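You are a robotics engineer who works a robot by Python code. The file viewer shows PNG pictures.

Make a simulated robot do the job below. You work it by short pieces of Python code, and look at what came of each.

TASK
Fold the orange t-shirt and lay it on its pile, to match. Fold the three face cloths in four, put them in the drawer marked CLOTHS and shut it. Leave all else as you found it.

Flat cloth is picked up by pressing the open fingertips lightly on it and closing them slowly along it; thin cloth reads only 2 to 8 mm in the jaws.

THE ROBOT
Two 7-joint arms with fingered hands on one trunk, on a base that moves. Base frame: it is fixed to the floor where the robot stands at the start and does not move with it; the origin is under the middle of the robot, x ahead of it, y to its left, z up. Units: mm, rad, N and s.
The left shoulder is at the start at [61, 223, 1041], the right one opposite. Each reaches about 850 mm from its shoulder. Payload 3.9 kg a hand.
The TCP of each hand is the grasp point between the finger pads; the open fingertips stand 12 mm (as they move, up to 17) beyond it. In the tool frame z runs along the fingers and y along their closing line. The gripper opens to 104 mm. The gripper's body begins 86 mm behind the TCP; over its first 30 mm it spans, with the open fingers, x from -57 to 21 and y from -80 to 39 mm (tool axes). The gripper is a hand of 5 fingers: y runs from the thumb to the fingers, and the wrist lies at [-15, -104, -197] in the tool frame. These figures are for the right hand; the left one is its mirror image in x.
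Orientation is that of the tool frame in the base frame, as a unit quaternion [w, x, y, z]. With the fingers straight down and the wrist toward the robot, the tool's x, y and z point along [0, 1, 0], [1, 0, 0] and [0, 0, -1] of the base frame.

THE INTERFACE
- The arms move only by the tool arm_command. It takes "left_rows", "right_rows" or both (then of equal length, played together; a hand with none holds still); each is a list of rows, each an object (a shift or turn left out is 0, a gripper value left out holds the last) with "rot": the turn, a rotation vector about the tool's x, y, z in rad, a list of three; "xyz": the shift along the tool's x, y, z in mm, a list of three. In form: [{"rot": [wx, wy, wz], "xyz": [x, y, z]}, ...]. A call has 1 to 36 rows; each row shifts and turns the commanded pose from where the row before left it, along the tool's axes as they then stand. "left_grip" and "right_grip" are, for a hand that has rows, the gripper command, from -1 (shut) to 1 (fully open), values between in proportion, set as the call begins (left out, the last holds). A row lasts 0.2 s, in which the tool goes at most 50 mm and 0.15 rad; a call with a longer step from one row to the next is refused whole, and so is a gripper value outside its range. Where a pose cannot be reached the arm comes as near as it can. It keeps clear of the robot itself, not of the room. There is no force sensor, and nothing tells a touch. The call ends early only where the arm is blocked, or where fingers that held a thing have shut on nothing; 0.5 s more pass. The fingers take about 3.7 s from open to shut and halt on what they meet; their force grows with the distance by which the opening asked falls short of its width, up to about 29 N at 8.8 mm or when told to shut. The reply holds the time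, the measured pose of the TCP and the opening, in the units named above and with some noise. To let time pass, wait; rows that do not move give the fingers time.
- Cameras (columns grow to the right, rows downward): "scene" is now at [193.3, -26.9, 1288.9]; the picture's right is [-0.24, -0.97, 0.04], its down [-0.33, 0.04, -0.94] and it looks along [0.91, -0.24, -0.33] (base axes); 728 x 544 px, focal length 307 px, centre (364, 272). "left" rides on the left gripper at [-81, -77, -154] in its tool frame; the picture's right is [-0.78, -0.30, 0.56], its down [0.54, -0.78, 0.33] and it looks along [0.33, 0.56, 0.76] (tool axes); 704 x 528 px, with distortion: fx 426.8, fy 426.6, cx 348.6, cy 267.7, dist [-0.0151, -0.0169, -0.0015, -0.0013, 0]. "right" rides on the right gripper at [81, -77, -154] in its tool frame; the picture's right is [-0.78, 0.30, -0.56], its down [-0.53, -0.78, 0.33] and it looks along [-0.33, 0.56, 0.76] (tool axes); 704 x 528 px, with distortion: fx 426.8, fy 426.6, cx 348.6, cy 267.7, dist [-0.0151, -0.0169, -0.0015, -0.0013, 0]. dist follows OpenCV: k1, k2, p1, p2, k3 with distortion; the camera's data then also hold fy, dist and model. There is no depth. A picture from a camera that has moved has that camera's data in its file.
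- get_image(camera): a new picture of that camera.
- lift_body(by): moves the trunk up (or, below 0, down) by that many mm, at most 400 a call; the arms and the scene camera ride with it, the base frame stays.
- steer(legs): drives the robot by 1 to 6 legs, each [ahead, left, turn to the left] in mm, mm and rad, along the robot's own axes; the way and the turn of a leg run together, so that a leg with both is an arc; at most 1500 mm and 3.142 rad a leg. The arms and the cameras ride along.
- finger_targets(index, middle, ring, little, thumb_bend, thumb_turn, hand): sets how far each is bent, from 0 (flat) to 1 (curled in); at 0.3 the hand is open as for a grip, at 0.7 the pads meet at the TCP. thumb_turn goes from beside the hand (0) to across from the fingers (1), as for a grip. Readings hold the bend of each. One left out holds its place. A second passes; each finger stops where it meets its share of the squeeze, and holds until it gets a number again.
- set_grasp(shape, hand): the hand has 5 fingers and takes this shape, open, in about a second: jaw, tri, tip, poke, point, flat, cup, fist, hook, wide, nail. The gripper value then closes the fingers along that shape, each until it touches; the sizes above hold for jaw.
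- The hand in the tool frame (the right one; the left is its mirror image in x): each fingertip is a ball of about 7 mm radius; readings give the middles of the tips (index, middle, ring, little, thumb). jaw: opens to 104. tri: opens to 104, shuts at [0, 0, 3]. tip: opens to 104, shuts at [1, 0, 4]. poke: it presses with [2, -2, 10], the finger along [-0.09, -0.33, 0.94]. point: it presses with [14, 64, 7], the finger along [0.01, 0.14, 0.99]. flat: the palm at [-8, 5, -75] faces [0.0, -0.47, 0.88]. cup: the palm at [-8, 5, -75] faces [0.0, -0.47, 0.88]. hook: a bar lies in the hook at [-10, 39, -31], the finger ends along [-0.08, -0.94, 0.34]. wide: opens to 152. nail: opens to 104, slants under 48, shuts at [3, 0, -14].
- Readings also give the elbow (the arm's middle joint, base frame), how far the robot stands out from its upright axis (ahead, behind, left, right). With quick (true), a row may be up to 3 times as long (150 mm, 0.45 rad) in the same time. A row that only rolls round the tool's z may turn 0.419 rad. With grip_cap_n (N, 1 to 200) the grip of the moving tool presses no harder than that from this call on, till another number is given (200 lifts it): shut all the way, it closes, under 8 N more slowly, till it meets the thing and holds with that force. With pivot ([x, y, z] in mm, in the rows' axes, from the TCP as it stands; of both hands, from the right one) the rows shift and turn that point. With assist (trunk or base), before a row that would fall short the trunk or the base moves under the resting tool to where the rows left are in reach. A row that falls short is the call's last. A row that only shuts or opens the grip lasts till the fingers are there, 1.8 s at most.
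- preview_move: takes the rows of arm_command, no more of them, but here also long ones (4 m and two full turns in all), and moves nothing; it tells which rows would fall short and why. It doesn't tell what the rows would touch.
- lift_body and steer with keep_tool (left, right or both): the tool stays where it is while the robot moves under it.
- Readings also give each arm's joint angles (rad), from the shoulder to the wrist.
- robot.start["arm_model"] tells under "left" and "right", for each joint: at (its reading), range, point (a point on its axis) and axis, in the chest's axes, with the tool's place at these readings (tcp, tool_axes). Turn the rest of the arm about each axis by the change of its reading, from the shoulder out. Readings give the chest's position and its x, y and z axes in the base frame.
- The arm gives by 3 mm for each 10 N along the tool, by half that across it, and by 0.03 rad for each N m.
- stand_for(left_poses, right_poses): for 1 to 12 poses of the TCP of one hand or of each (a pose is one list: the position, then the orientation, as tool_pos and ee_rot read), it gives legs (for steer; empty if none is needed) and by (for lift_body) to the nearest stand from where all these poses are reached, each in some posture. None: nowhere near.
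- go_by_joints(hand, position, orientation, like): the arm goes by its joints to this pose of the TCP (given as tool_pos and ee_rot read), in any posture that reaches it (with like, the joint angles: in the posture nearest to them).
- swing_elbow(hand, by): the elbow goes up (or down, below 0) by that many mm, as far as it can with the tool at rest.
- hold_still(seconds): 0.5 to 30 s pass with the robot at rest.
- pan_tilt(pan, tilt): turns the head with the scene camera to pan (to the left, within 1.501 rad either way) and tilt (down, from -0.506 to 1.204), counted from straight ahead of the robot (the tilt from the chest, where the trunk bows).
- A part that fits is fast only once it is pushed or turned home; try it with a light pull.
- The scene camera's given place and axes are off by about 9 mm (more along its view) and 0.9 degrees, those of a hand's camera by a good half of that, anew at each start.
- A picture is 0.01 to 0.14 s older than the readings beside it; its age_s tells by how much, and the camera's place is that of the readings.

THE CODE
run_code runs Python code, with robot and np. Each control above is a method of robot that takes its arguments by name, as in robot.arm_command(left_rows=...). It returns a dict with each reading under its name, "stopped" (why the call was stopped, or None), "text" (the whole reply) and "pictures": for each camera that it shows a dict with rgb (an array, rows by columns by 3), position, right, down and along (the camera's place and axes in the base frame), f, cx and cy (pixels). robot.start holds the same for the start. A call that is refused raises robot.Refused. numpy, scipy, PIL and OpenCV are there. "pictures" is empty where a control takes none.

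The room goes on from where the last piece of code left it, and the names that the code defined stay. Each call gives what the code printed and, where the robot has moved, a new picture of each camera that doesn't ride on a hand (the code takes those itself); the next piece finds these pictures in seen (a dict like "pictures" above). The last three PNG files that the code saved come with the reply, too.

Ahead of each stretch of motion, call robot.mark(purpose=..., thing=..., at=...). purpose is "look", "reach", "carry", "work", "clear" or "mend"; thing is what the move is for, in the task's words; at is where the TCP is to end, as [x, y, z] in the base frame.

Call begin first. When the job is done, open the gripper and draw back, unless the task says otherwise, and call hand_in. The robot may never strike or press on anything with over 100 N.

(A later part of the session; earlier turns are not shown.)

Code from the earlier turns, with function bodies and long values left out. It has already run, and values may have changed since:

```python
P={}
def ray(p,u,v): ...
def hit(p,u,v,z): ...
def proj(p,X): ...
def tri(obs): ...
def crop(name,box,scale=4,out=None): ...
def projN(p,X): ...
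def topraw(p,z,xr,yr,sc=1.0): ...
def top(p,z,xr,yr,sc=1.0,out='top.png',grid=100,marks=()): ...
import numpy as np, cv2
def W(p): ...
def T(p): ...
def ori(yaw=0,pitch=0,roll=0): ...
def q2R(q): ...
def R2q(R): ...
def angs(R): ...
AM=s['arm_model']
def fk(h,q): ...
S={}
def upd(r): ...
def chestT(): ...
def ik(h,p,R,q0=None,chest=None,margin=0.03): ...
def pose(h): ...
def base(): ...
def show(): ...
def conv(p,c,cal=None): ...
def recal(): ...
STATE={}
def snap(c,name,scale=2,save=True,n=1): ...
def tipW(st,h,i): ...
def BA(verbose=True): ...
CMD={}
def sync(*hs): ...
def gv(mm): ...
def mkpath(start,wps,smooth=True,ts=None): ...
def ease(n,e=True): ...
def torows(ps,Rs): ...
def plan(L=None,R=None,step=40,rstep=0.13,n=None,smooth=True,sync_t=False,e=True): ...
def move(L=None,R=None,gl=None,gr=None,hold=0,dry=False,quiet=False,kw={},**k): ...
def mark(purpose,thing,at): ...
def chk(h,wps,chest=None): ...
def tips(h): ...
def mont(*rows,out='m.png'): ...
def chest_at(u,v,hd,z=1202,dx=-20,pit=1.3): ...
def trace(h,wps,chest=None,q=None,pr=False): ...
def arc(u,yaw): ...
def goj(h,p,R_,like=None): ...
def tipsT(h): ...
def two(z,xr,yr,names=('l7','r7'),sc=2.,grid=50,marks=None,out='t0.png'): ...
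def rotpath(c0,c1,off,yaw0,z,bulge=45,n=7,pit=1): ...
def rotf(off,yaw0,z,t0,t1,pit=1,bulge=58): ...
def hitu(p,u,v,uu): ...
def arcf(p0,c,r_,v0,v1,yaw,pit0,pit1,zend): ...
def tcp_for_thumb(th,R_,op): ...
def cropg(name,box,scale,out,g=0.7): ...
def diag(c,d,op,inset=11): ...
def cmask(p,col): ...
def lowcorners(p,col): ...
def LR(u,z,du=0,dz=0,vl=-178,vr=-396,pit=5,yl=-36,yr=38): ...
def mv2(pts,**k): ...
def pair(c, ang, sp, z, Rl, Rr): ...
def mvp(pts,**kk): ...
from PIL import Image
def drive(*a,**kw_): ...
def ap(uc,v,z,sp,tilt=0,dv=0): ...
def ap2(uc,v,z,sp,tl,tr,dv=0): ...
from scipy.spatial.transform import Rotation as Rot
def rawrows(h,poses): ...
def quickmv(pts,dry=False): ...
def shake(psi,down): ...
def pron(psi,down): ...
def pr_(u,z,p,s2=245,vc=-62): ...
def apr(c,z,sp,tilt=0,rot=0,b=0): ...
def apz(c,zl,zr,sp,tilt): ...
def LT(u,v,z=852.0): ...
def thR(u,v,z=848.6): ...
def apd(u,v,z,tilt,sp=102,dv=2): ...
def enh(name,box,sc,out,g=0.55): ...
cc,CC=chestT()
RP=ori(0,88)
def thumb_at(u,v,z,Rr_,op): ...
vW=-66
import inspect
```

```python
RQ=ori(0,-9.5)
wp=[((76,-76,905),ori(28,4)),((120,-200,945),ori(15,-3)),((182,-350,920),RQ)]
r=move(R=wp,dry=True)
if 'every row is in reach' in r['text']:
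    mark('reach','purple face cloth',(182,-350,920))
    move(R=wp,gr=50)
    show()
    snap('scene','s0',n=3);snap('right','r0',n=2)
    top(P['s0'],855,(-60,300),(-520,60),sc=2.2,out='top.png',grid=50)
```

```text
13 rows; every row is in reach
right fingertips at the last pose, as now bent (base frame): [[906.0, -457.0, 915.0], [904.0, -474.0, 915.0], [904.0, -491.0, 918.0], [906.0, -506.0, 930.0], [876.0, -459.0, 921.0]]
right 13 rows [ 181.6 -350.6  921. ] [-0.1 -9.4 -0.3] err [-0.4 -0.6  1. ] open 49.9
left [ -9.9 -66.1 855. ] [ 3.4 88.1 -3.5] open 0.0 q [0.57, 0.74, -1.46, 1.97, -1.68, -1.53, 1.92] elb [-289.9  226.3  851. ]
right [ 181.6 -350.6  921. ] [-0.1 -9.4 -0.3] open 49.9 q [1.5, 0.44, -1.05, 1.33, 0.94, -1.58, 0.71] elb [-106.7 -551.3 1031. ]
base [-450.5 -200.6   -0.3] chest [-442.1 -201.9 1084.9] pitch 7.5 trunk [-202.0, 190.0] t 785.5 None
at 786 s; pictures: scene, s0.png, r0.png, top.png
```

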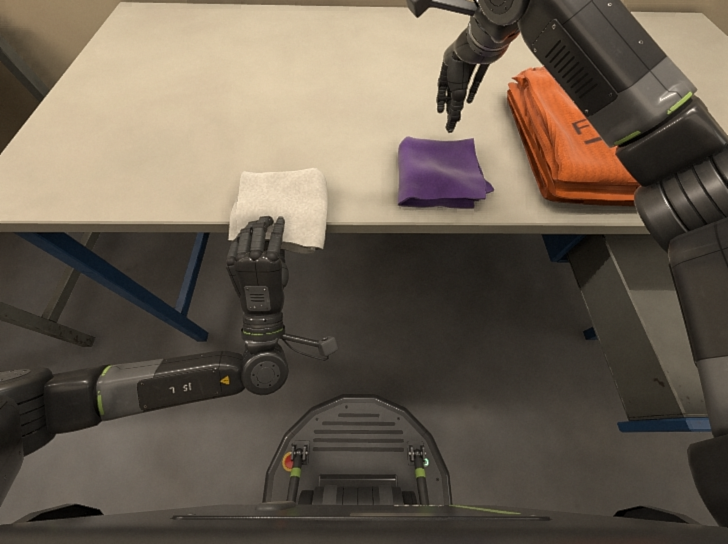

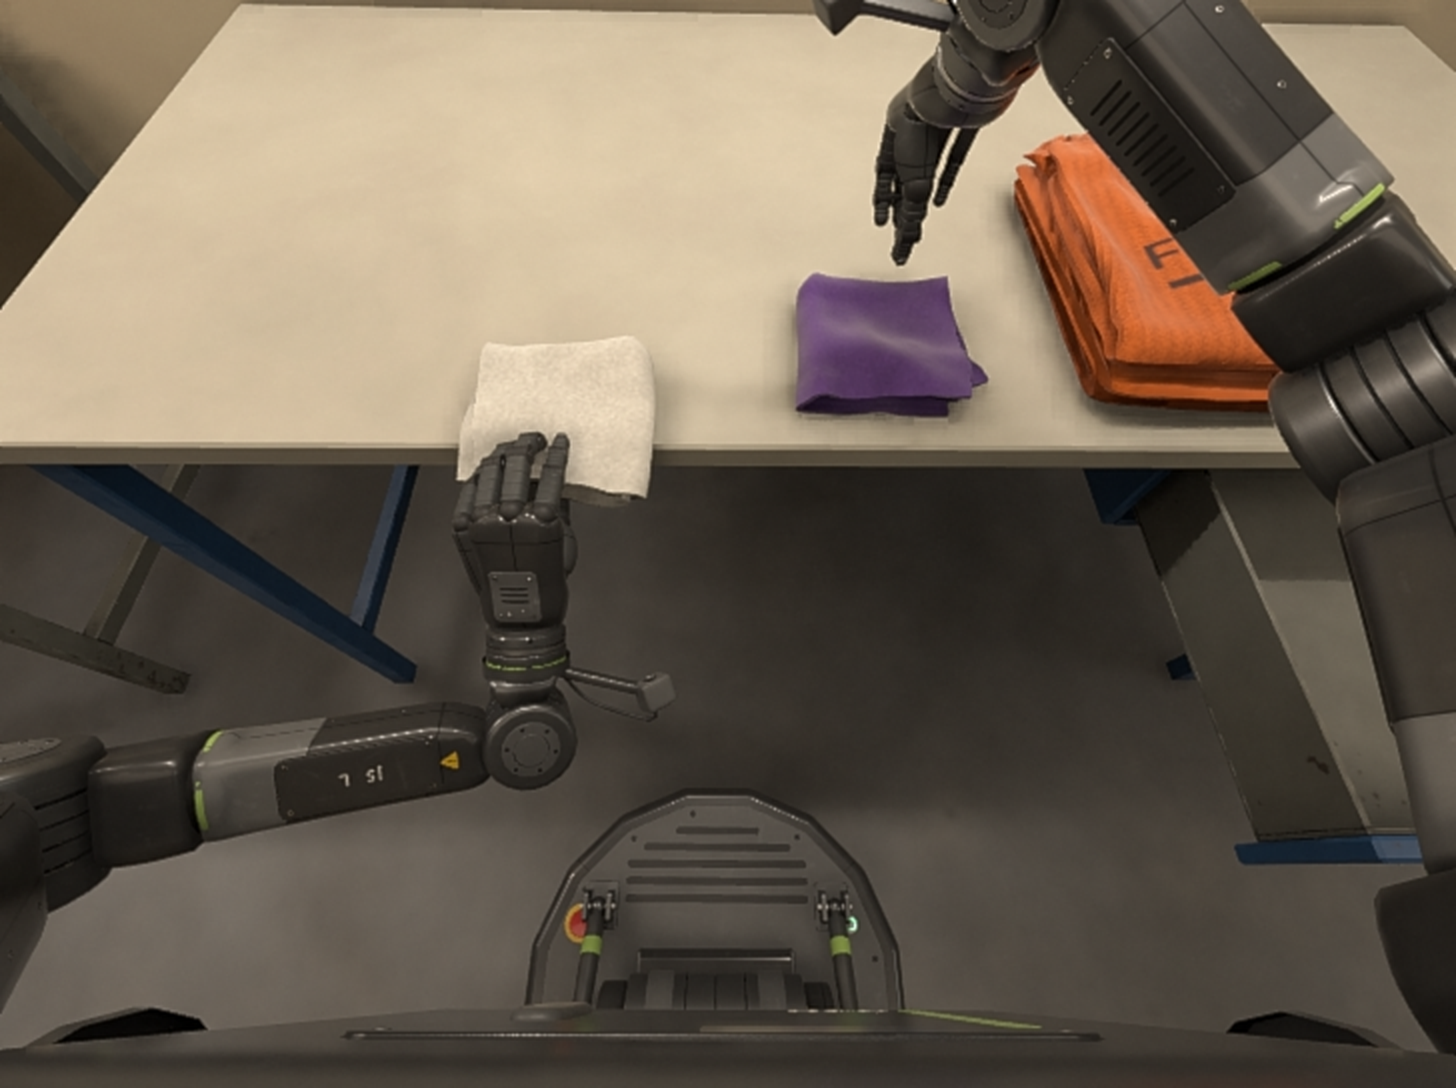

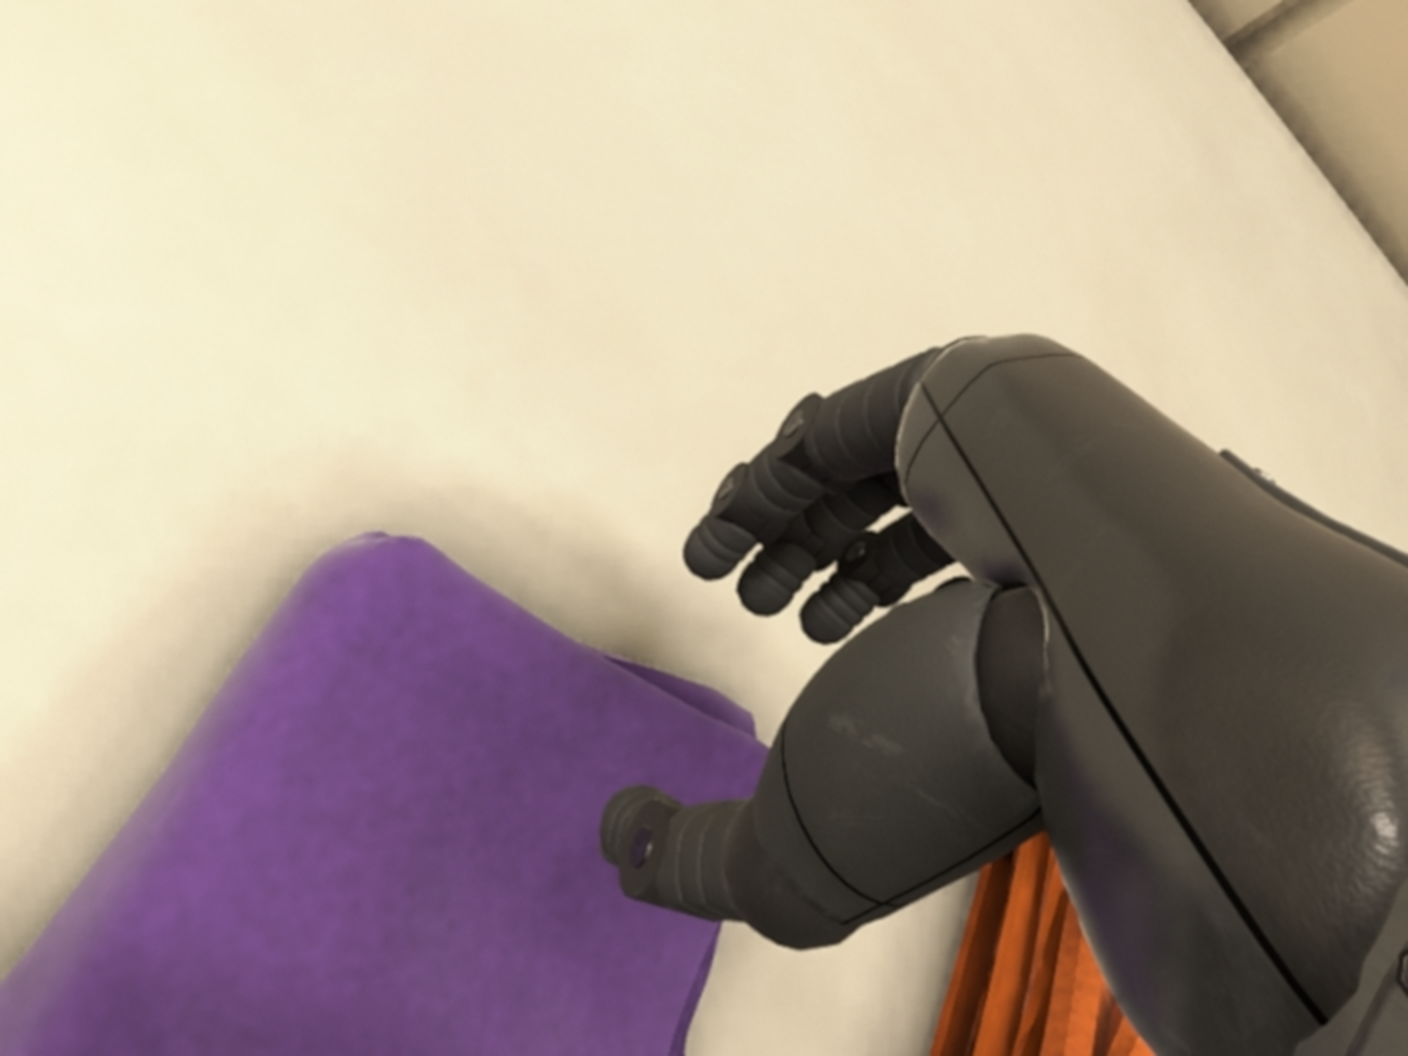

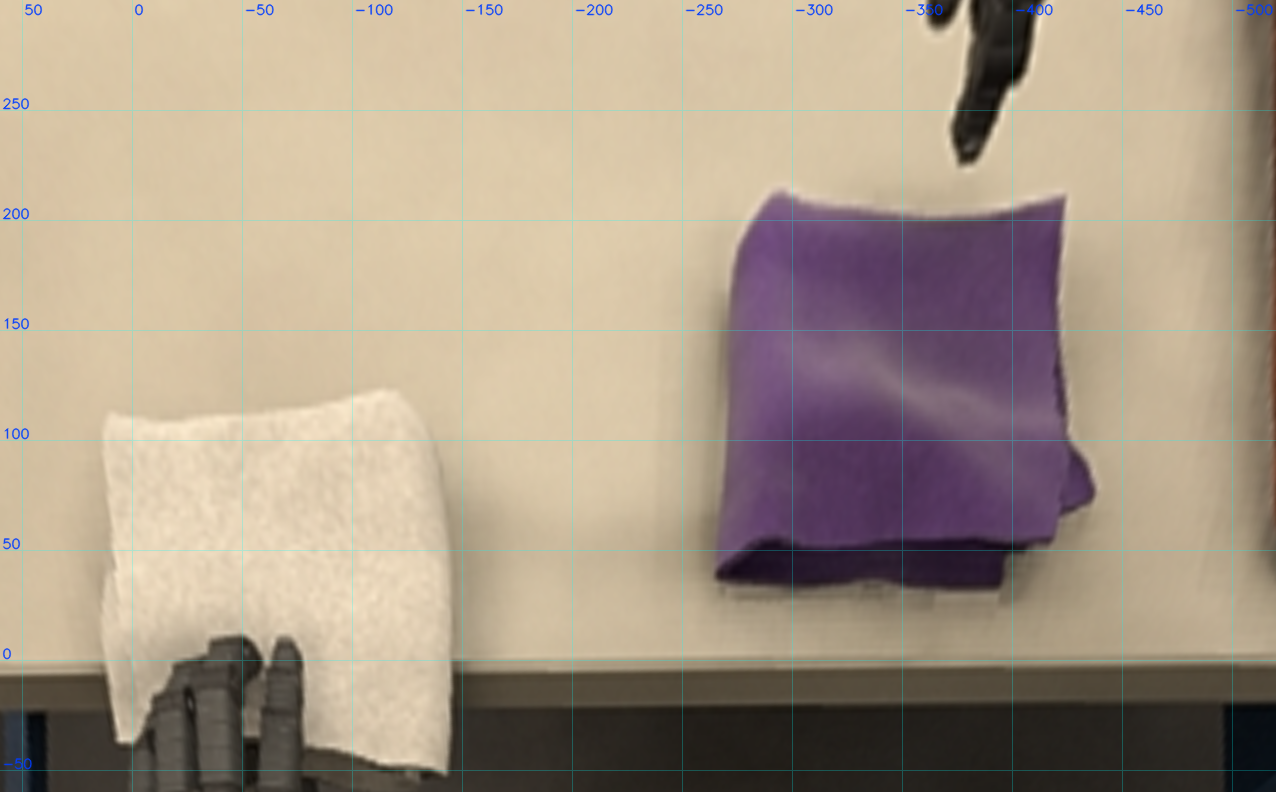

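```python
tp=tipsT('right');print(tp)
top(P['r0'],852,(80,280),(-480,-220),sc=4,out='top.png',grid=20,marks=[t[:2] for t in tp])
for x,y in[(190,267),(300,325),(375,357),(380,372)]:
    print([hit(P['r0'],x,y,z).round(0).tolist() for z in(846,855,865)])
```

```text
[[ 212.2 -344.   912.2]
 [ 212.  -362.   912.6]
 [ 213.  -377.7  915.6]
 [ 217.  -393.3  927.7]
 [ 149.9 -351.6  924.7]]
[[192.0, -282.0, 846.0], [190.0, -282.0, 855.0], [187.0, -281.0, 865.0]]
[[196.0, -353.0, 846.0], [194.0, -350.0, 855.0], [191.0, -346.0, 865.0]]
[[204.0, -409.0, 846.0], [201.0, -403.0, 855.0], [198.0, -398.0, 865.0]]
[[197.0, -416.0, 846.0], [195.0, -411.0, 855.0], [192.0, -405.0, 865.0]]
at 786 s; pictures: top.png
```

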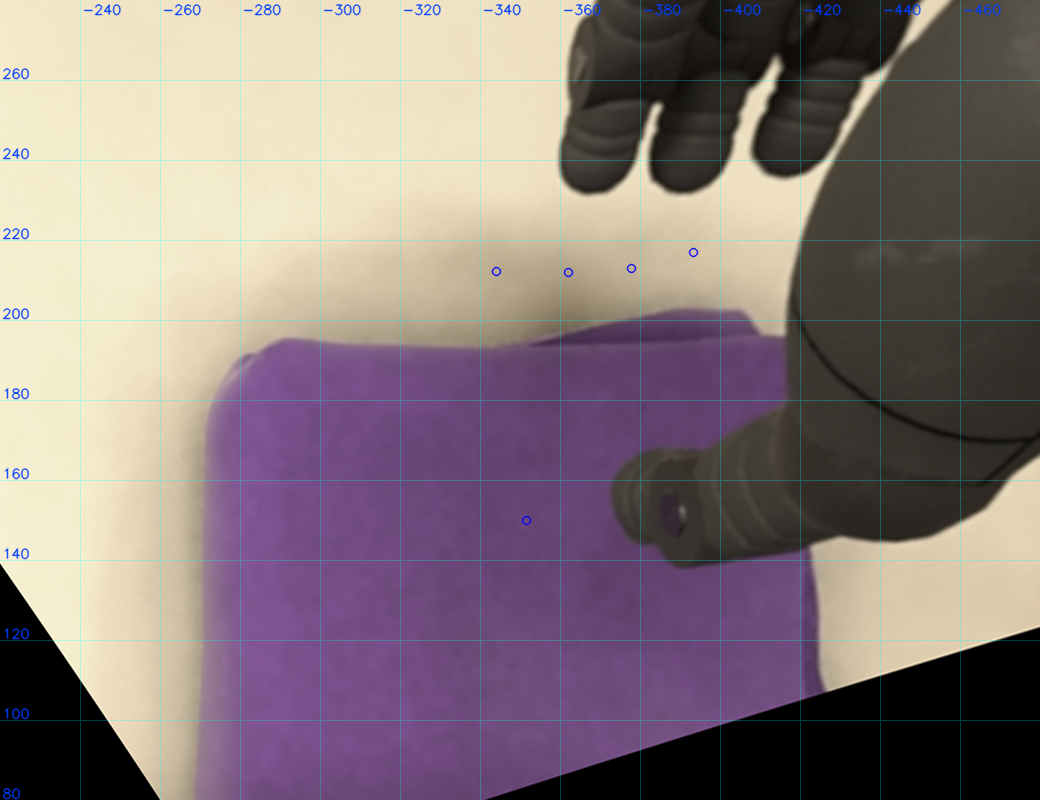

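```python
mark('reach','purple face cloth',(181,-347,858.5))
move(R=[((181,-348,880),RQ),((181,-347,858.0),RQ)],step=18)
print(tipsT('right'))
snap('right','r1',save=False)
move(R=[((181,-347,857.0),RQ)],gr=0,n=8,e=False,hold=3)
print(tipsT('right'))
snap('right','r2',n=2);snap('scene','s1',n=3,save=False)
crop('s1',(360,90,530,230),6,'c.png')
Image.fromarray(P['r1']['rgb']).save('r1.png')
```

```text
right 5 rows [ 181.3 -346.7  859.5] [-0.1 -9.4 -0.3] err [0.3 0.3 1.5] open 50.1
[[ 211.9 -340.1  850.7]
 [ 211.7 -358.1  851.1]
 [ 212.7 -373.8  854.1]
 [ 216.7 -389.4  866.2]
 [ 148.7 -347.   861.6]]
right 11 rows [ 181.7 -346.6  860.6] [-0.  -9.4 -0.2] err [0.7 0.4 3.6] open 0.0
[[ 182.5 -340.2  856.4]
 [ 183.2 -358.4  854.6]
 [ 181.9 -375.   860.8]
 [ 184.7 -388.4  872.7]
 [ 167.2 -347.4  860.9]]
at 792 s; pictures: scene, r2.png, c.png, r1.png
```

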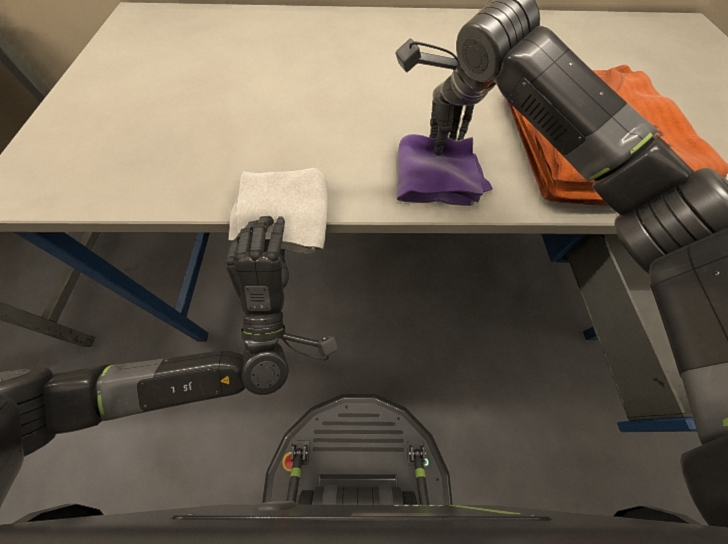

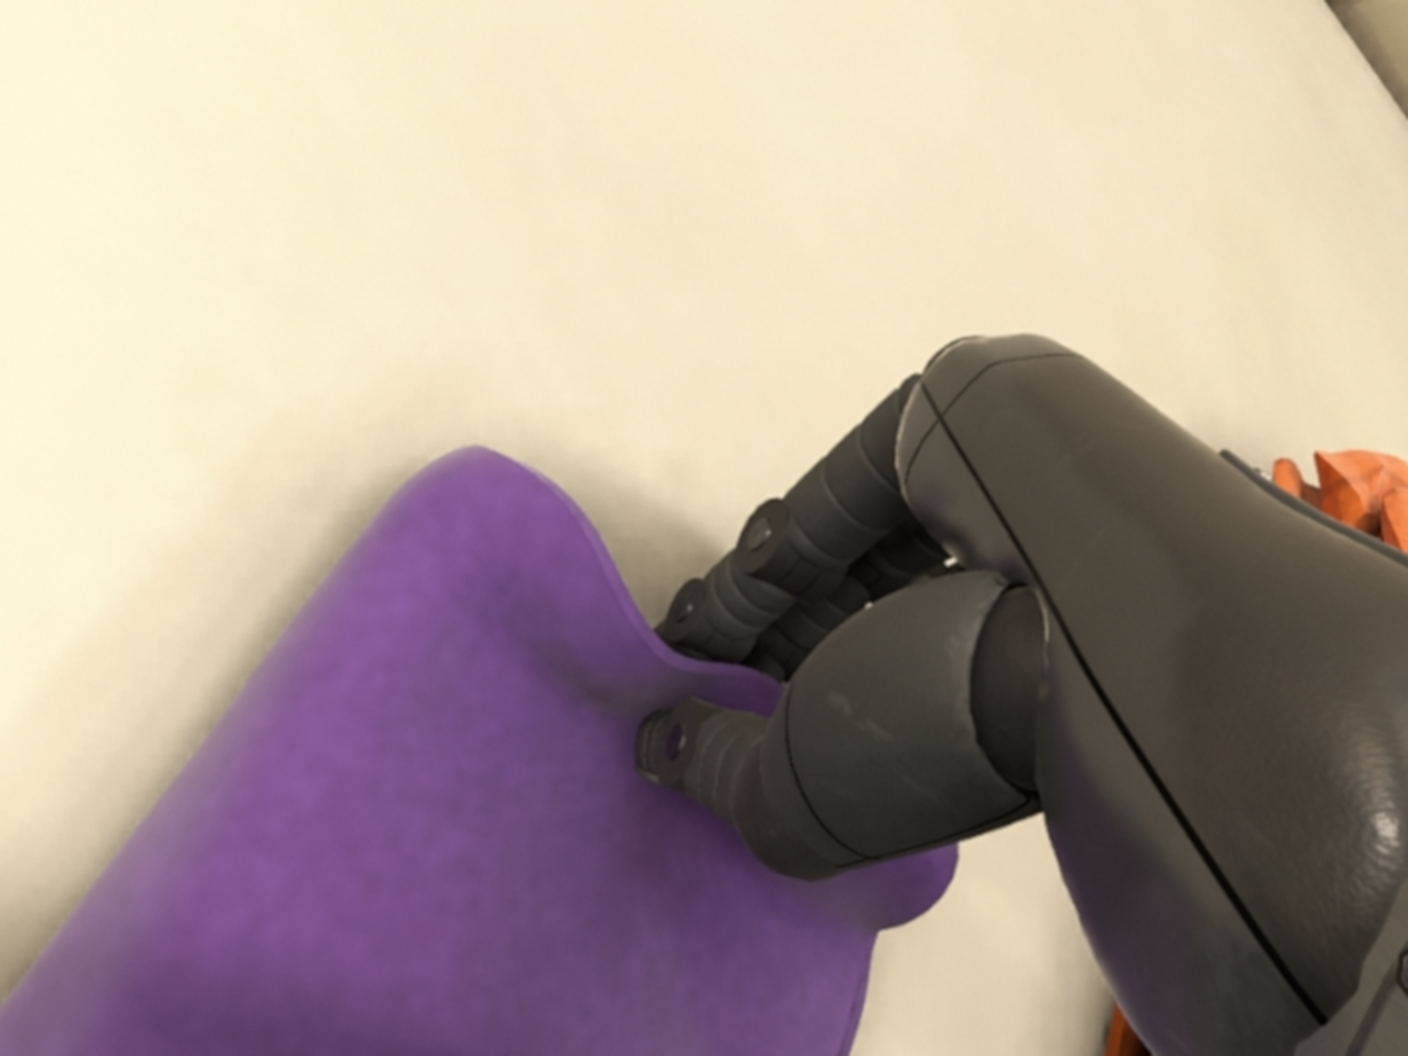

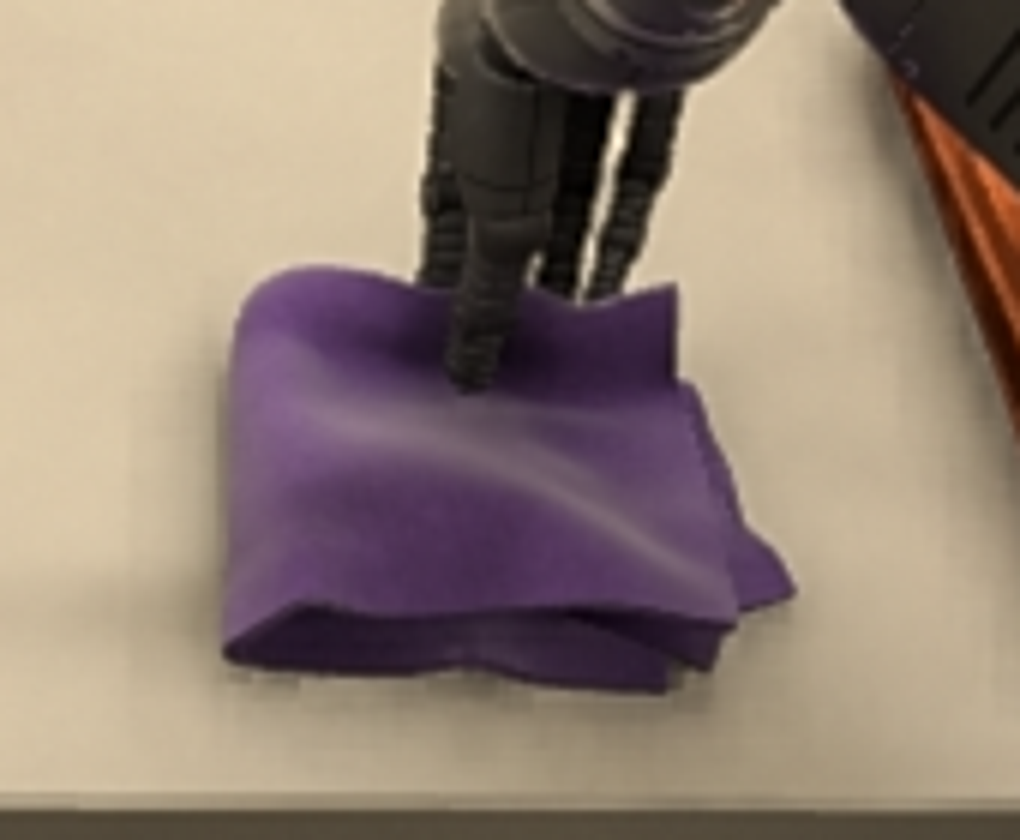

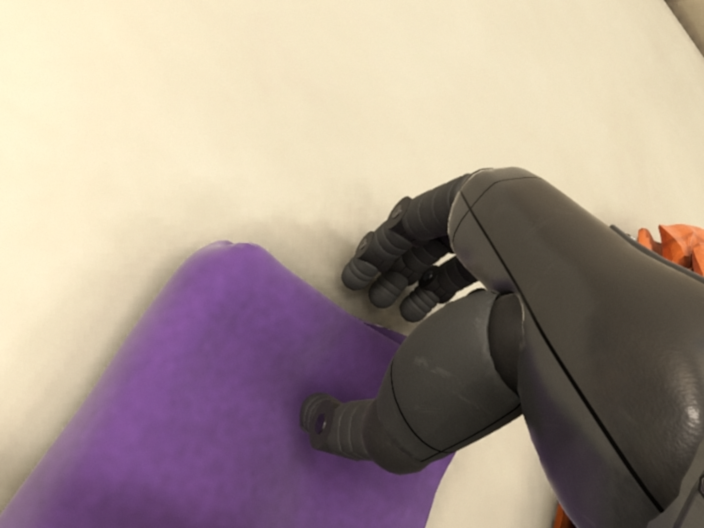

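```python
mark('carry','purple face cloth',(170,-347,900))
move(R=[((172,-347,898),RQ)],step=14)
snap('right','r2',n=2);snap('scene','s1',n=3,save=False)
crop('s1',(360,80,530,220),6,'c.png')
```

```text
right 3 rows [ 171.8 -347.   899.2] [-0.1 -9.4 -0.3] err [-0.2  0.   1.2] open 0.0
at 793 s; pictures: scene, r2.png, c.png
```

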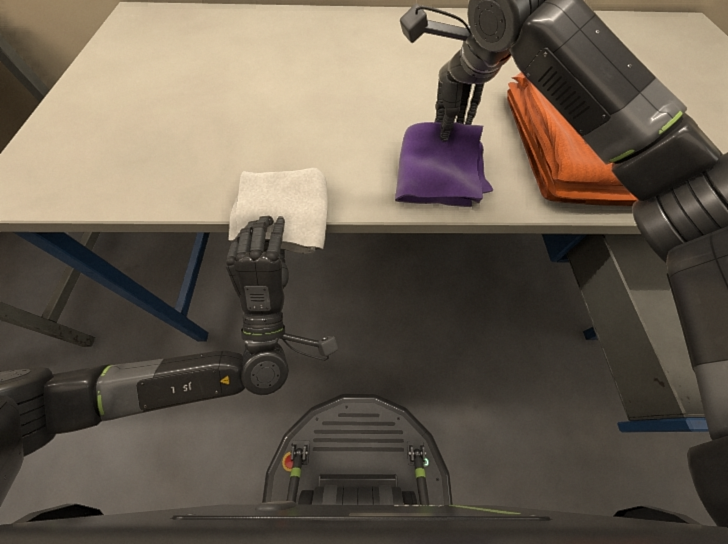

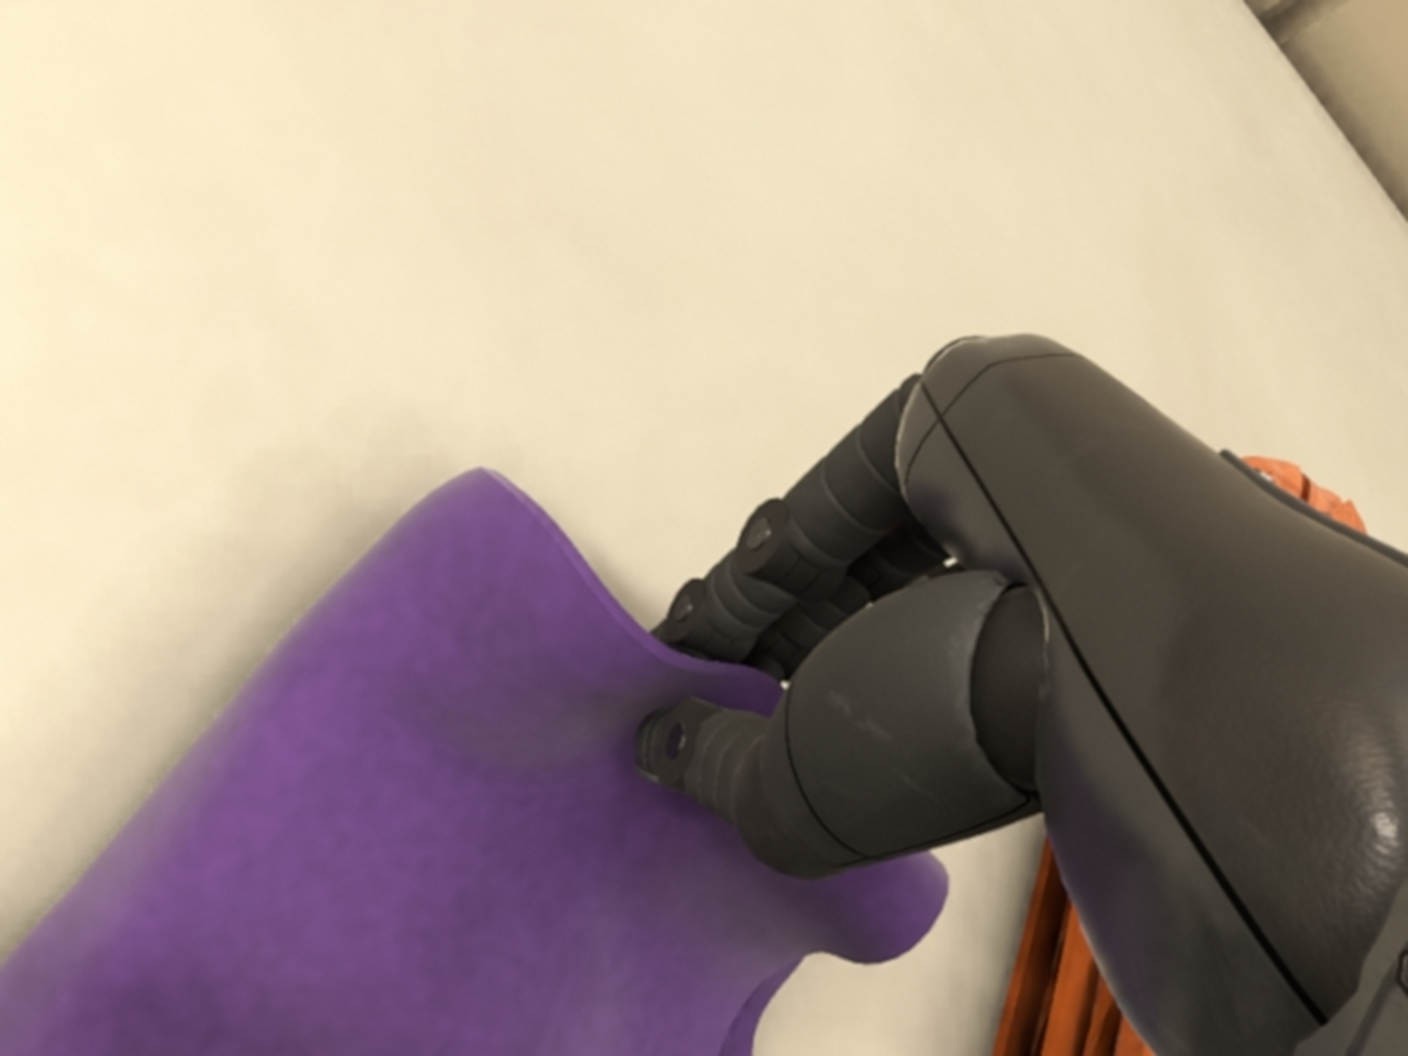

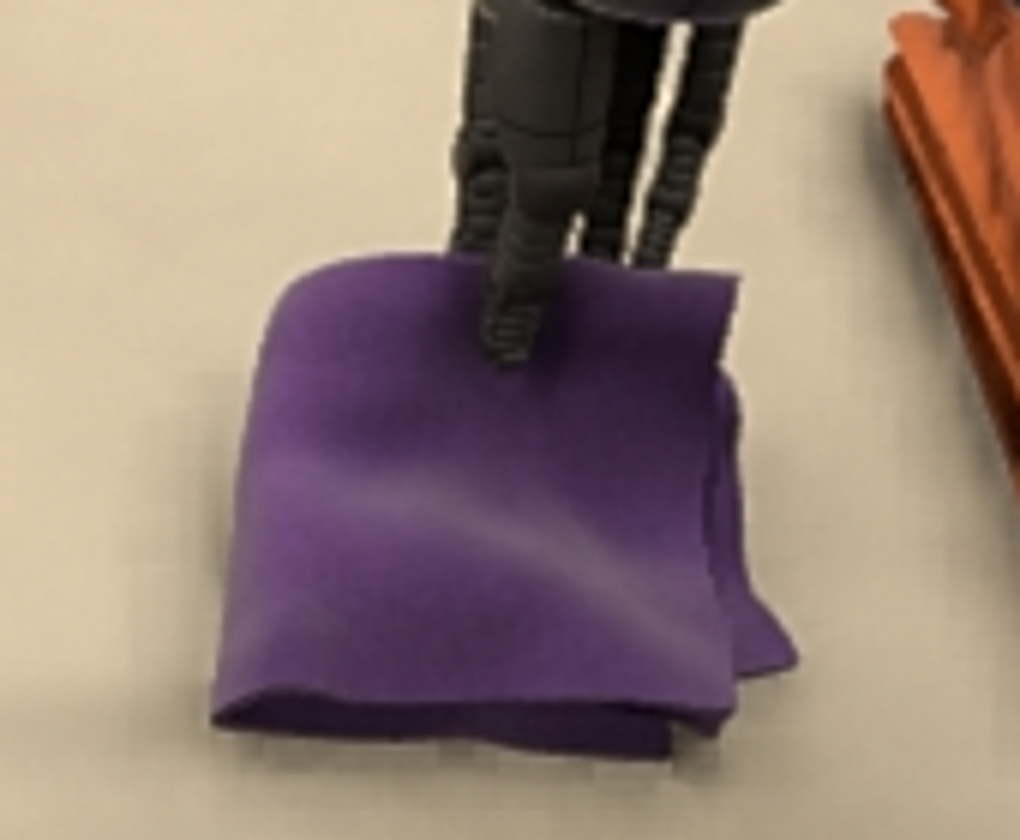

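```python
wp=[((140,-347,955),ori(0,-2)),((70,-347,1015),ori(0,15))]
r=move(R=wp,dry=True,step=22)
if 'every row is in reach' in r['text']:
    mark('carry','purple face cloth',(70,-347,1015))
    move(R=wp,step=22)
    show()
    snap('right','r2',n=2);snap('scene','s1',n=3,save=False);snap('left','l1',n=2,save=False)
    crop('s1',(360,40,560,220),5,'c.png')
```

```text
9 rows; every row is in reach
right fingertips at the last pose, as now bent (base frame): [[784.0, -438.0, 1013.0], [782.0, -457.0, 1012.0], [776.0, -472.0, 1016.0], [774.0, -486.0, 1028.0], [767.0, -444.0, 1009.0]]
right 9 rows [  69.3 -347.3 1015.8] [-0.1 14.8  0.1] err [-0.7 -0.3  0.8] open 0.0
left [ -9.9 -66.2 855.1] [ 3.4 88.1 -3.5] open 0.0 q [0.58, 0.74, -1.46, 1.97, -1.68, -1.52, 1.92] elb [-289.9  226.3  851. ]
right [  69.3 -347.3 1015.8] [-0.1 14.8  0.1] open 0.0 q [1.5, 0.69, -0.98, 2.12, 0.78, -1.74, 1.1] elb [-146.4 -622.6 1040. ]
base [-450.5 -200.6   -0.3] chest [-442.8 -202.1 1084.7] pitch 7.5 trunk [-202.0, 190.0] t 794.8 None
at 796 s; pictures: scene, r2.png, c.png
```

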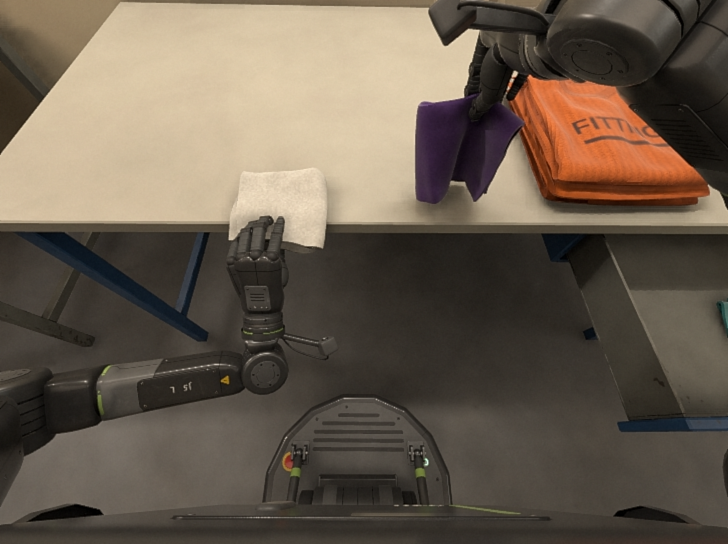

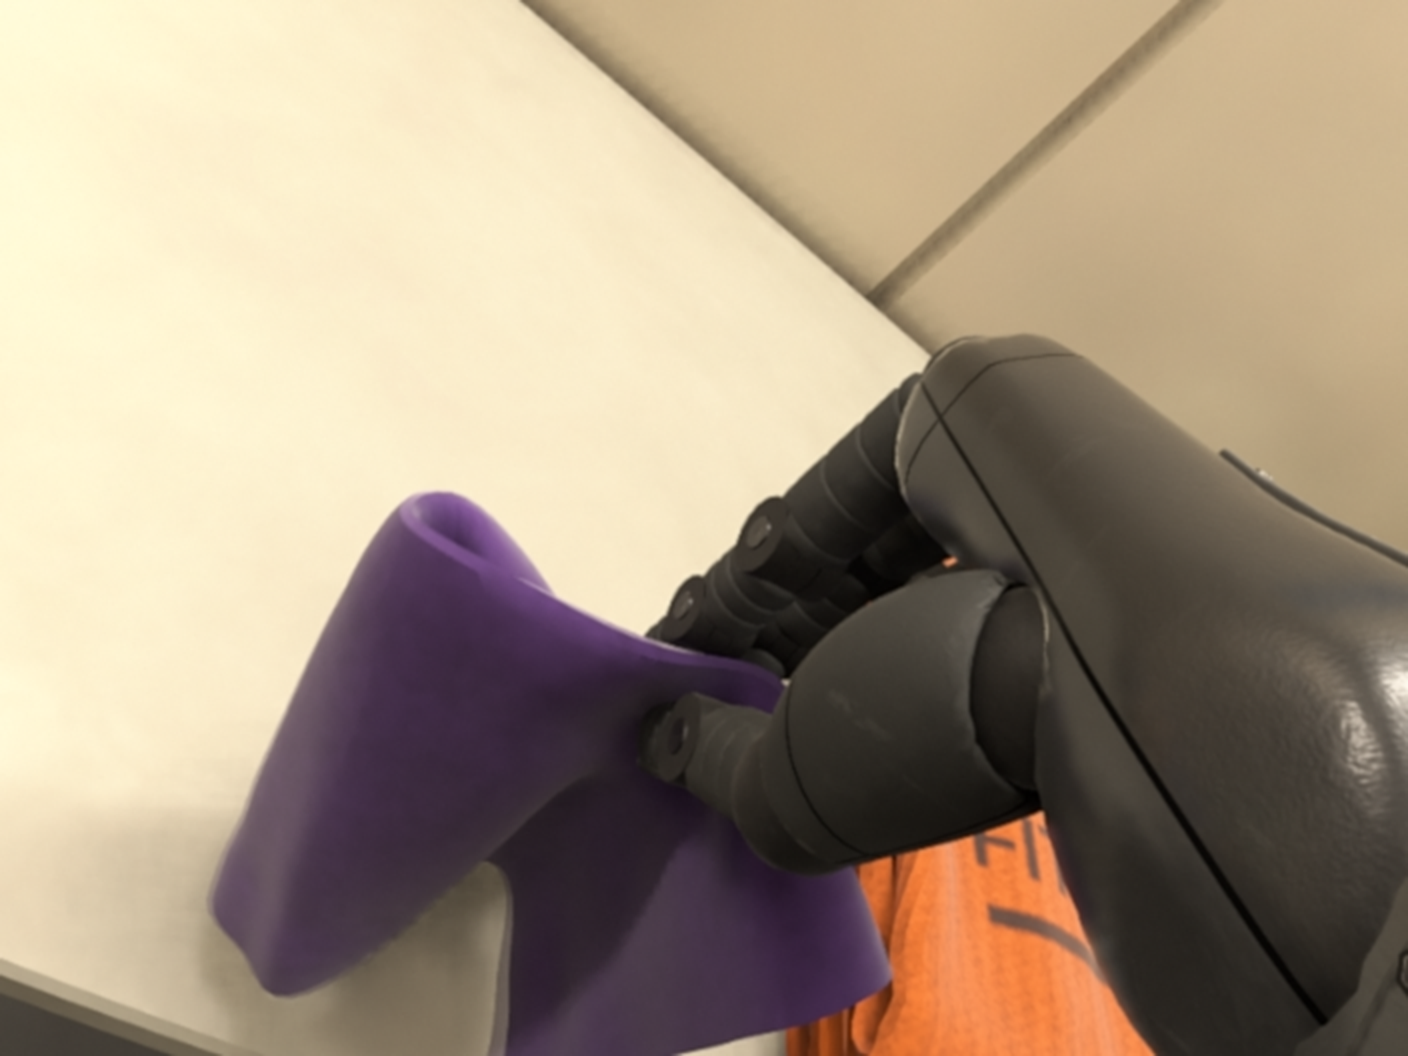

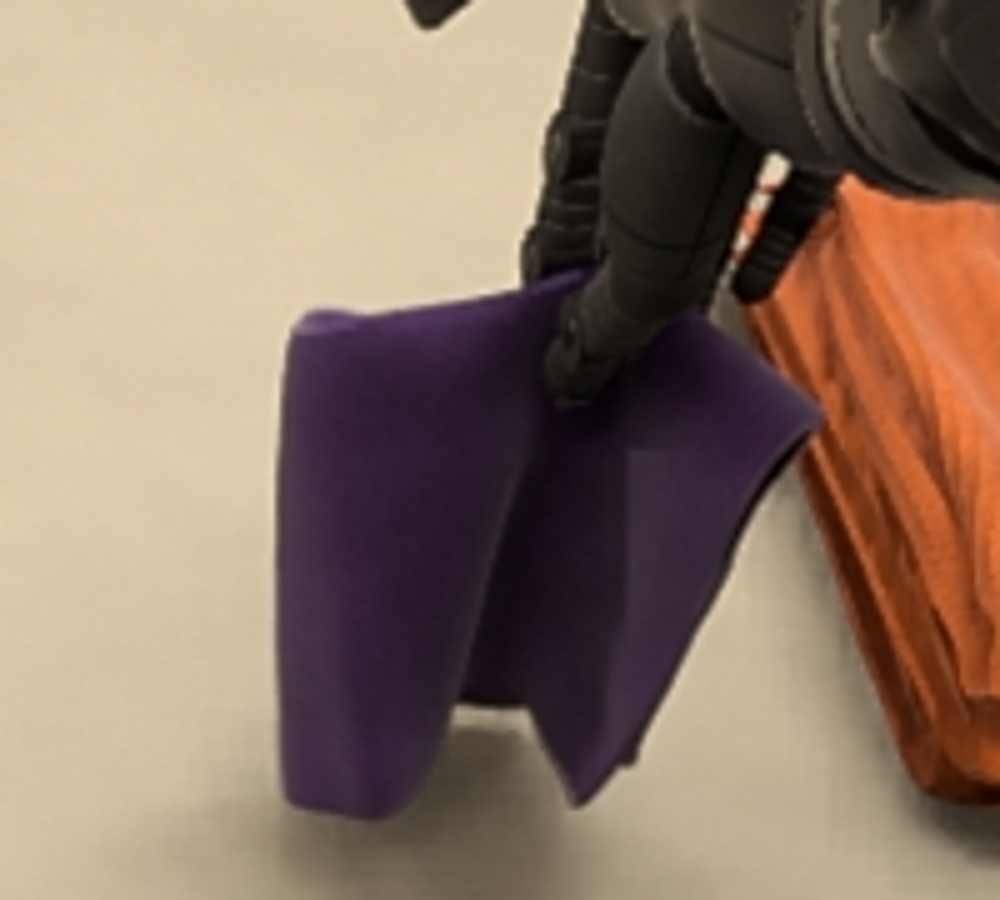

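```python
print(CC)
for k,s in STATE.items():
    try:
        lp=T(np.array(s['left_tool_pos']))
        if lp[2]<800 or T(np.array(s['right_tool_pos']))[2]<800: print(k,round(s['time_s']),lp.round(),T(np.array(s['chest position'])).round() if 'chest position' in s else '',s['trunk travel left (down, up)'],np.round(s['chest axes'][0],2))
    except Exception as ex: print(k,ex);break
print([k for k in S.keys()])
print({k:S[k] for k in S if 'stand' in k or 'out' in k})
```

```text
[[ 1. -0.  0.]
 [ 0.  1.  0.]
 [-0. -0.  1.]]
['stopped', 'text', 'time_s', 'left_tool_pos', 'left_ee_rot', 'left_opening', 'left_shape', 'left_bend', 'left_fingertips', 'left_joint angles', 'left_elbow', 'right_tool_pos', 'right_ee_rot', 'right_opening', 'right_shape', 'right_bend', 'right_fingertips', 'right_joint angles', 'right_elbow', 'trunk travel left (down, up)', 'robot x, y, heading', 'stands out', 'chest position', 'chest axes', 'head pan, tilt', "left joints allow a turn about the tool's z of", "right joints allow a turn about the tool's z of", 'left hand out of reach, approached as far as the arm can']
{'stands out': [560.0, 410.0, 500.0, 500.0], "left joints allow a turn about the tool's z of": [4.363, -2.443], "right joints allow a turn about the tool's z of": [1.92, -3.84], 'left hand out of reach, approached as far as the arm can': 'row 5 (row 5: joint 4 at its end (1 is at the shoulder); short by 7.0 mm and 0.017 rad)'}
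at 796 s; pictures: none, as the robot has not moved
```

```python
seen_=set()
for k,s in sorted(STATE.items(),key=lambda kv:kv[1]['time_s']):
    key=(tuple(np.round(T(np.array(s['chest position']))/15)),)
    if key in seen_: continue
    seen_.add(key)
    print(k,round(s['time_s']),T(np.array(s['left_tool_pos'])).round(),'chest',T(np.array(s['chest position'])).round(),s['trunk travel left (down, up)'],round(float(np.degrees(np.arcsin(-s['chest axes'][0][2]))),1))
print(AM['left']['range'],AM['right']['range'])
c0,C0=chestT()
def ch(u,v,z,pit=7.5): return (np.array([u,v,z],float),Rot.from_euler('y',pit,degrees=True).as_matrix())
vw=-790
tw=[((-62,vw,835),ori(0,52)),((-52,vw,792),ori(0,45)),((-112,vw,752),ori(0,33)),((-156,vw,708),ori(0,19)),((-182,vw,730),ori(0,8)),((-90,vw,695),ori(0,35)),((10,vw,695),ori(0,45))]
tp_=[((-320,vw,880),ori(0,10)),((-250,vw,830),ori(0,0)),((-190,vw,770),ori(0,-15)),((-135,vw,695),ori(0,-25))]
for cz in(1085,1000):
  for bv in(-790,-860):
    print('---',cz,bv); chk('left',tw,ch(-663,bv,cz)); chk('right',tp_,ch(-663,bv,cz))
```

```text
s2 0 [-193.  201.  971.] chest [-735.    2. 1047.] [-166.0, 225.0] 10.5
s4 14 [245.  84. 971.] chest [-363.  -49. 1202.] [-317.0, 75.0] 1.3
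s10 212 [  97. -552. 1205.] chest [-375. -670. 1202.] [-316.0, 75.0] 1.3
s11 235 [ 402. -590.  964.] chest [-302. -669. 1203.] [-316.0, 75.0] 1.4
s9 300 [149. -20. 960.] chest [-324. -271. 1202.] [-317.0, 75.0] 1.3
x 531 [ 175. -844. 1045.] chest [-298. -934. 1202.] [-316.0, 75.0] 1.3
s8 592 [  68.   67. 1006.] chest [-292.  -76. 1202.] [-316.0, 75.0] 1.3
r 772 [-72. -66. 823.] chest [-443. -201. 1085.] [-202.0, 190.0] 7.5
s0 786 [-10. -66. 855.] chest [-442. -202. 1085.] [-202.0, 190.0] 7.5
[[-1.15192, 2.96706], [-0.40143, 2.56563], [-2.56563, 2.56563], [0.03491, 2.51327], [-2.86234, 2.86234], [-2.00713, 2.00713], [-3.00197, 3.00197]] [[-1.15192, 2.96706], [-0.40143, 2.56563], [-2.56563, 2.56563], [0.03491, 2.51327], [-2.86234, 2.86234], [-2.00713, 2.00713], [-3.00197, 3.00197]]
--- 1085 -790
left [ -62 -790  835] [ 0. 52.  0.] e 0.0 0.000 [0.92, 0.28, -1.27, 1.67, -0.69, -1.24, 1.47]
left [ -52 -790  792] [ 0. 45.  0.] e 0.0 0.000 [0.91, 0.26, -1.26, 1.58, -0.58, -1.19, 1.46]
left [-112 -790  752] [ 0. 33.  0.] e 0.0 0.000 [0.84, 0.29, -1.27, 1.73, -0.41, -1.32, 1.36]
left [-156 -790  708] [ 0. 19.  0.] e 0.0 0.000 [0.8, 0.29, -1.24, 1.77, -0.2, -1.4, 1.29]
left [-182 -790  730] [0. 8. 0.] e 0.0 0.000 [0.84, 0.27, -1.16, 1.85, 0.04, -1.57, 1.18]
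left [ -90 -790  695] [ 0. 35.  0.] e 0.0 0.000 [0.83, 0.26, -1.34, 1.51, -0.52, -1.18, 1.54]
left [  10 -790  695] [ 0. 45.  0.] e 0.0 0.000 [0.95, 0.1, -1.37, 1.02, -0.74, -0.94, 1.83]
right [-320 -790  880] [ 0. 10.  0.] e 0.0 0.000 [1.66, 0.22, -1.64, 2.39, 0.77, -1.98, 2.03]
right [-250 -790  830] [ 0. -0.  0.] e 0.0 0.000 [1.6, 0.35, -1.66, 2.11, 0.79, -1.65, 1.77]
right [-190 -790  770] [  0. -15.   0.] e 0.0 0.000 [1.5, 0.32, -1.62, 1.69, 0.99, -1.42, 1.43]
right [-135 -790  695] [  0. -25.   0.] e 0.0 0.000 [1.38, 0.17, -1.59, 1.17, 1.12, -1.28, 1.07]
--- 1085 -860
left [ -62 -790  835] [ 0. 52.  0.] e 0.0 0.000 [0.94, 0.49, -1.29, 1.8, -0.64, -1.2, 1.54]
left [ -52 -790  792] [ 0. 45.  0.] e 0.0 0.000 [0.94, 0.47, -1.29, 1.7, -0.53, -1.15, 1.53]
left [-112 -790  752] [ 0. 33.  0.] e 0.0 0.000 [0.88, 0.51, -1.31, 1.85, -0.35, -1.27, 1.44]
left [-156 -790  708] [ 0. 19.  0.] e 0.0 0.000 [0.86, 0.52, -1.31, 1.89, -0.12, -1.33, 1.37]
left [-182 -790  730] [0. 8. 0.] e 0.0 0.000 [0.92, 0.52, -1.24, 1.97, 0.17, -1.48, 1.26]
left [ -90 -790  695] [ 0. 35.  0.] e 0.0 0.000 [0.86, 0.46, -1.38, 1.63, -0.48, -1.13, 1.6]
left [  10 -790  695] [ 0. 45.  0.] e 0.0 0.000 [0.96, 0.3, -1.4, 1.17, -0.72, -0.91, 1.87]
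right [-320 -790  880] [ 0. 10.  0.] e 0.0 0.000 [1.67, 0.0, -1.64, 2.19, 0.8, -1.98, 2.05]
right [-250 -790  830] [ 0. -0.  0.] e 0.0 0.000 [1.6, 0.12, -1.66, 1.93, 0.82, -1.67, 1.8]
right [-190 -790  770] [  0. -15.   0.] e 0.0 0.000 [1.5, 0.11, -1.61, 1.52, 0.99, -1.45, 1.46]
right [-135 -790  695] [  0. -25.   0.] e 0.0 0.000 [1.38, -0.04, -1.58, 0.96, 1.11, -1.29, 1.07]
--- 1000 -790
left [ -62 -790  835] [ 0. 52.  0.] e 0.0 0.000 [1.05, 0.28, -1.21, 1.81, -0.51, -1.35, 1.3]
left [ -52 -790  792] [ 0. 45.  0.] e 0.0 0.000 [1.03, 0.27, -1.2, 1.73, -0.42, -1.31, 1.29]
left [-112 -790  752] [ 0. 33.  0.] e 0.0 0.000 [0.96, 0.28, -1.19, 1.88, -0.26, -1.48, 1.22]
left [-156 -790  708] [ 0. 19.  0.] e 0.0 0.000 [0.91, 0.27, -1.16, 1.92, -0.08, -1.59, 1.17]
left [-182 -790  730] [0. 8. 0.] e 0.0 0.000 [0.95, 0.23, -1.06, 1.96, 0.15, -1.77, 1.1]
left [ -90 -790  695] [ 0. 35.  0.] e 0.0 0.000 [0.91, 0.29, -1.26, 1.71, -0.38, -1.32, 1.35]
left [  10 -790  695] [ 0. 45.  0.] e 0.0 0.000 [1.01, 0.19, -1.28, 1.3, -0.56, -1.03, 1.56]
right [-320 -790  880] [ 0. 10.  0.] e 0.0 0.000 [1.87, 0.23, -1.44, 2.37, 1.08, -1.98, 2.0]
right [-250 -790  830] [ 0. -0.  0.] e 0.0 0.000 [1.76, 0.35, -1.52, 2.12, 1.02, -1.72, 1.72]
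right [-190 -790  770] [  0. -15.   0.] e 0.0 0.000 [1.64, 0.33, -1.52, 1.74, 1.14, -1.54, 1.4]
right [-135 -790  695] [  0. -25.   0.] e 0.0 0.000 [1.52, 0.21, -1.53, 1.29, 1.21, -1.42, 1.1]
--- 1000 -860
left [ -62 -790  835] [ 0. 52.  0.] e 0.0 0.000 [0.95, 0.46, -1.08, 1.94, -0.48, -1.24, 1.25]
left [ -52 -790  792] [ 0. 45.  0.] e 0.0 0.000 [0.94, 0.44, -1.08, 1.86, -0.38, -1.21, 1.24]
left [-112 -790  752] [ 0. 33.  0.] e 0.0 0.000 [0.88, 0.47, -1.09, 2.01, -0.22, -1.39, 1.17]
left [-156 -790  708] [ 0. 19.  0.] e 0.0 0.000 [0.84, 0.47, -1.07, 2.05, -0.02, -1.51, 1.13]
left [-182 -790  730] [0. 8. 0.] e 0.0 0.000 [0.91, 0.43, -0.98, 2.09, 0.23, -1.71, 1.06]
left [ -90 -790  695] [ 0. 35.  0.] e 0.0 0.000 [0.83, 0.46, -1.15, 1.84, -0.36, -1.22, 1.3]
left [  10 -790  695] [ 0. 45.  0.] e 0.0 0.000 [0.92, 0.35, -1.15, 1.43, -0.57, -0.93, 1.49]
right [-320 -790  880] [ 0. 10.  0.] e 0.0 0.000 [1.89, 0.01, -1.47, 2.17, 1.06, -1.98, 2.02]
right [-250 -790  830] [ 0. -0.  0.] e 0.0 0.000 [1.77, 0.12, -1.53, 1.94, 1.02, -1.73, 1.76]
right [-190 -790  770] [  0. -15.   0.] e 0.0 0.000 [1.64, 0.12, -1.53, 1.57, 1.13, -1.55, 1.44]
right [-135 -790  695] [  0. -25.   0.] e 0.0 0.000 [1.52, 0.0, -1.53, 1.09, 1.21, -1.42, 1.11]
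at 796 s; pictures: none, as the robot has not moved
```

```python
R0=CMD['left'][1]
wp=[((-4,-66,885),ori(2,72,-2)),((30,-66,945),ori(0,58)),((100,-66,1005),ori(0,52))]
chk('left',wp)
r=move(L=wp,dry=True,step=25)
if 'every row is in reach' in r['text']:
    mark('carry','white face cloth',(100,-66,1005))
    move(L=wp,step=25)
    show()
    snap('left','l1',n=2);snap('right','r2',n=2,save=False);snap('scene','s1',n=3)
```

```text
left [ -4 -66 885] [ 2. 72. -2.] e 31.9 0.120 [0.52, 0.22, -0.68, 1.1, -2.83, -1.98, 2.61]
left [ 30 -66 945] [-0. 58.  0.] e 0.0 0.000 [0.55, 0.22, -0.66, 1.16, -2.74, -1.79, 2.65]
left [ 100  -66 1005] [-0. 52.  0.] e 0.0 0.000 [0.68, 0.21, -0.62, 1.17, -2.65, -1.55, 2.68]
27 rows; left hand would fall short: row 17, 18 (row 17: joint 5, 6 at its end (1 is at the shoulder); short by 2.0 mm and 0.07 rad; another posture of the arm reaches the last pose; with assist the robot looks for a place from which the rows are in reach)
left fingertips at the last pose, as now bent (base frame): [[843.0, -175.0, 1012.0], [845.0, -157.0, 1012.0], [847.0, -141.0, 1007.0], [841.0, -126.0, 996.0], [858.0, -172.0, 998.0]]
at 796 s; pictures: scene
```

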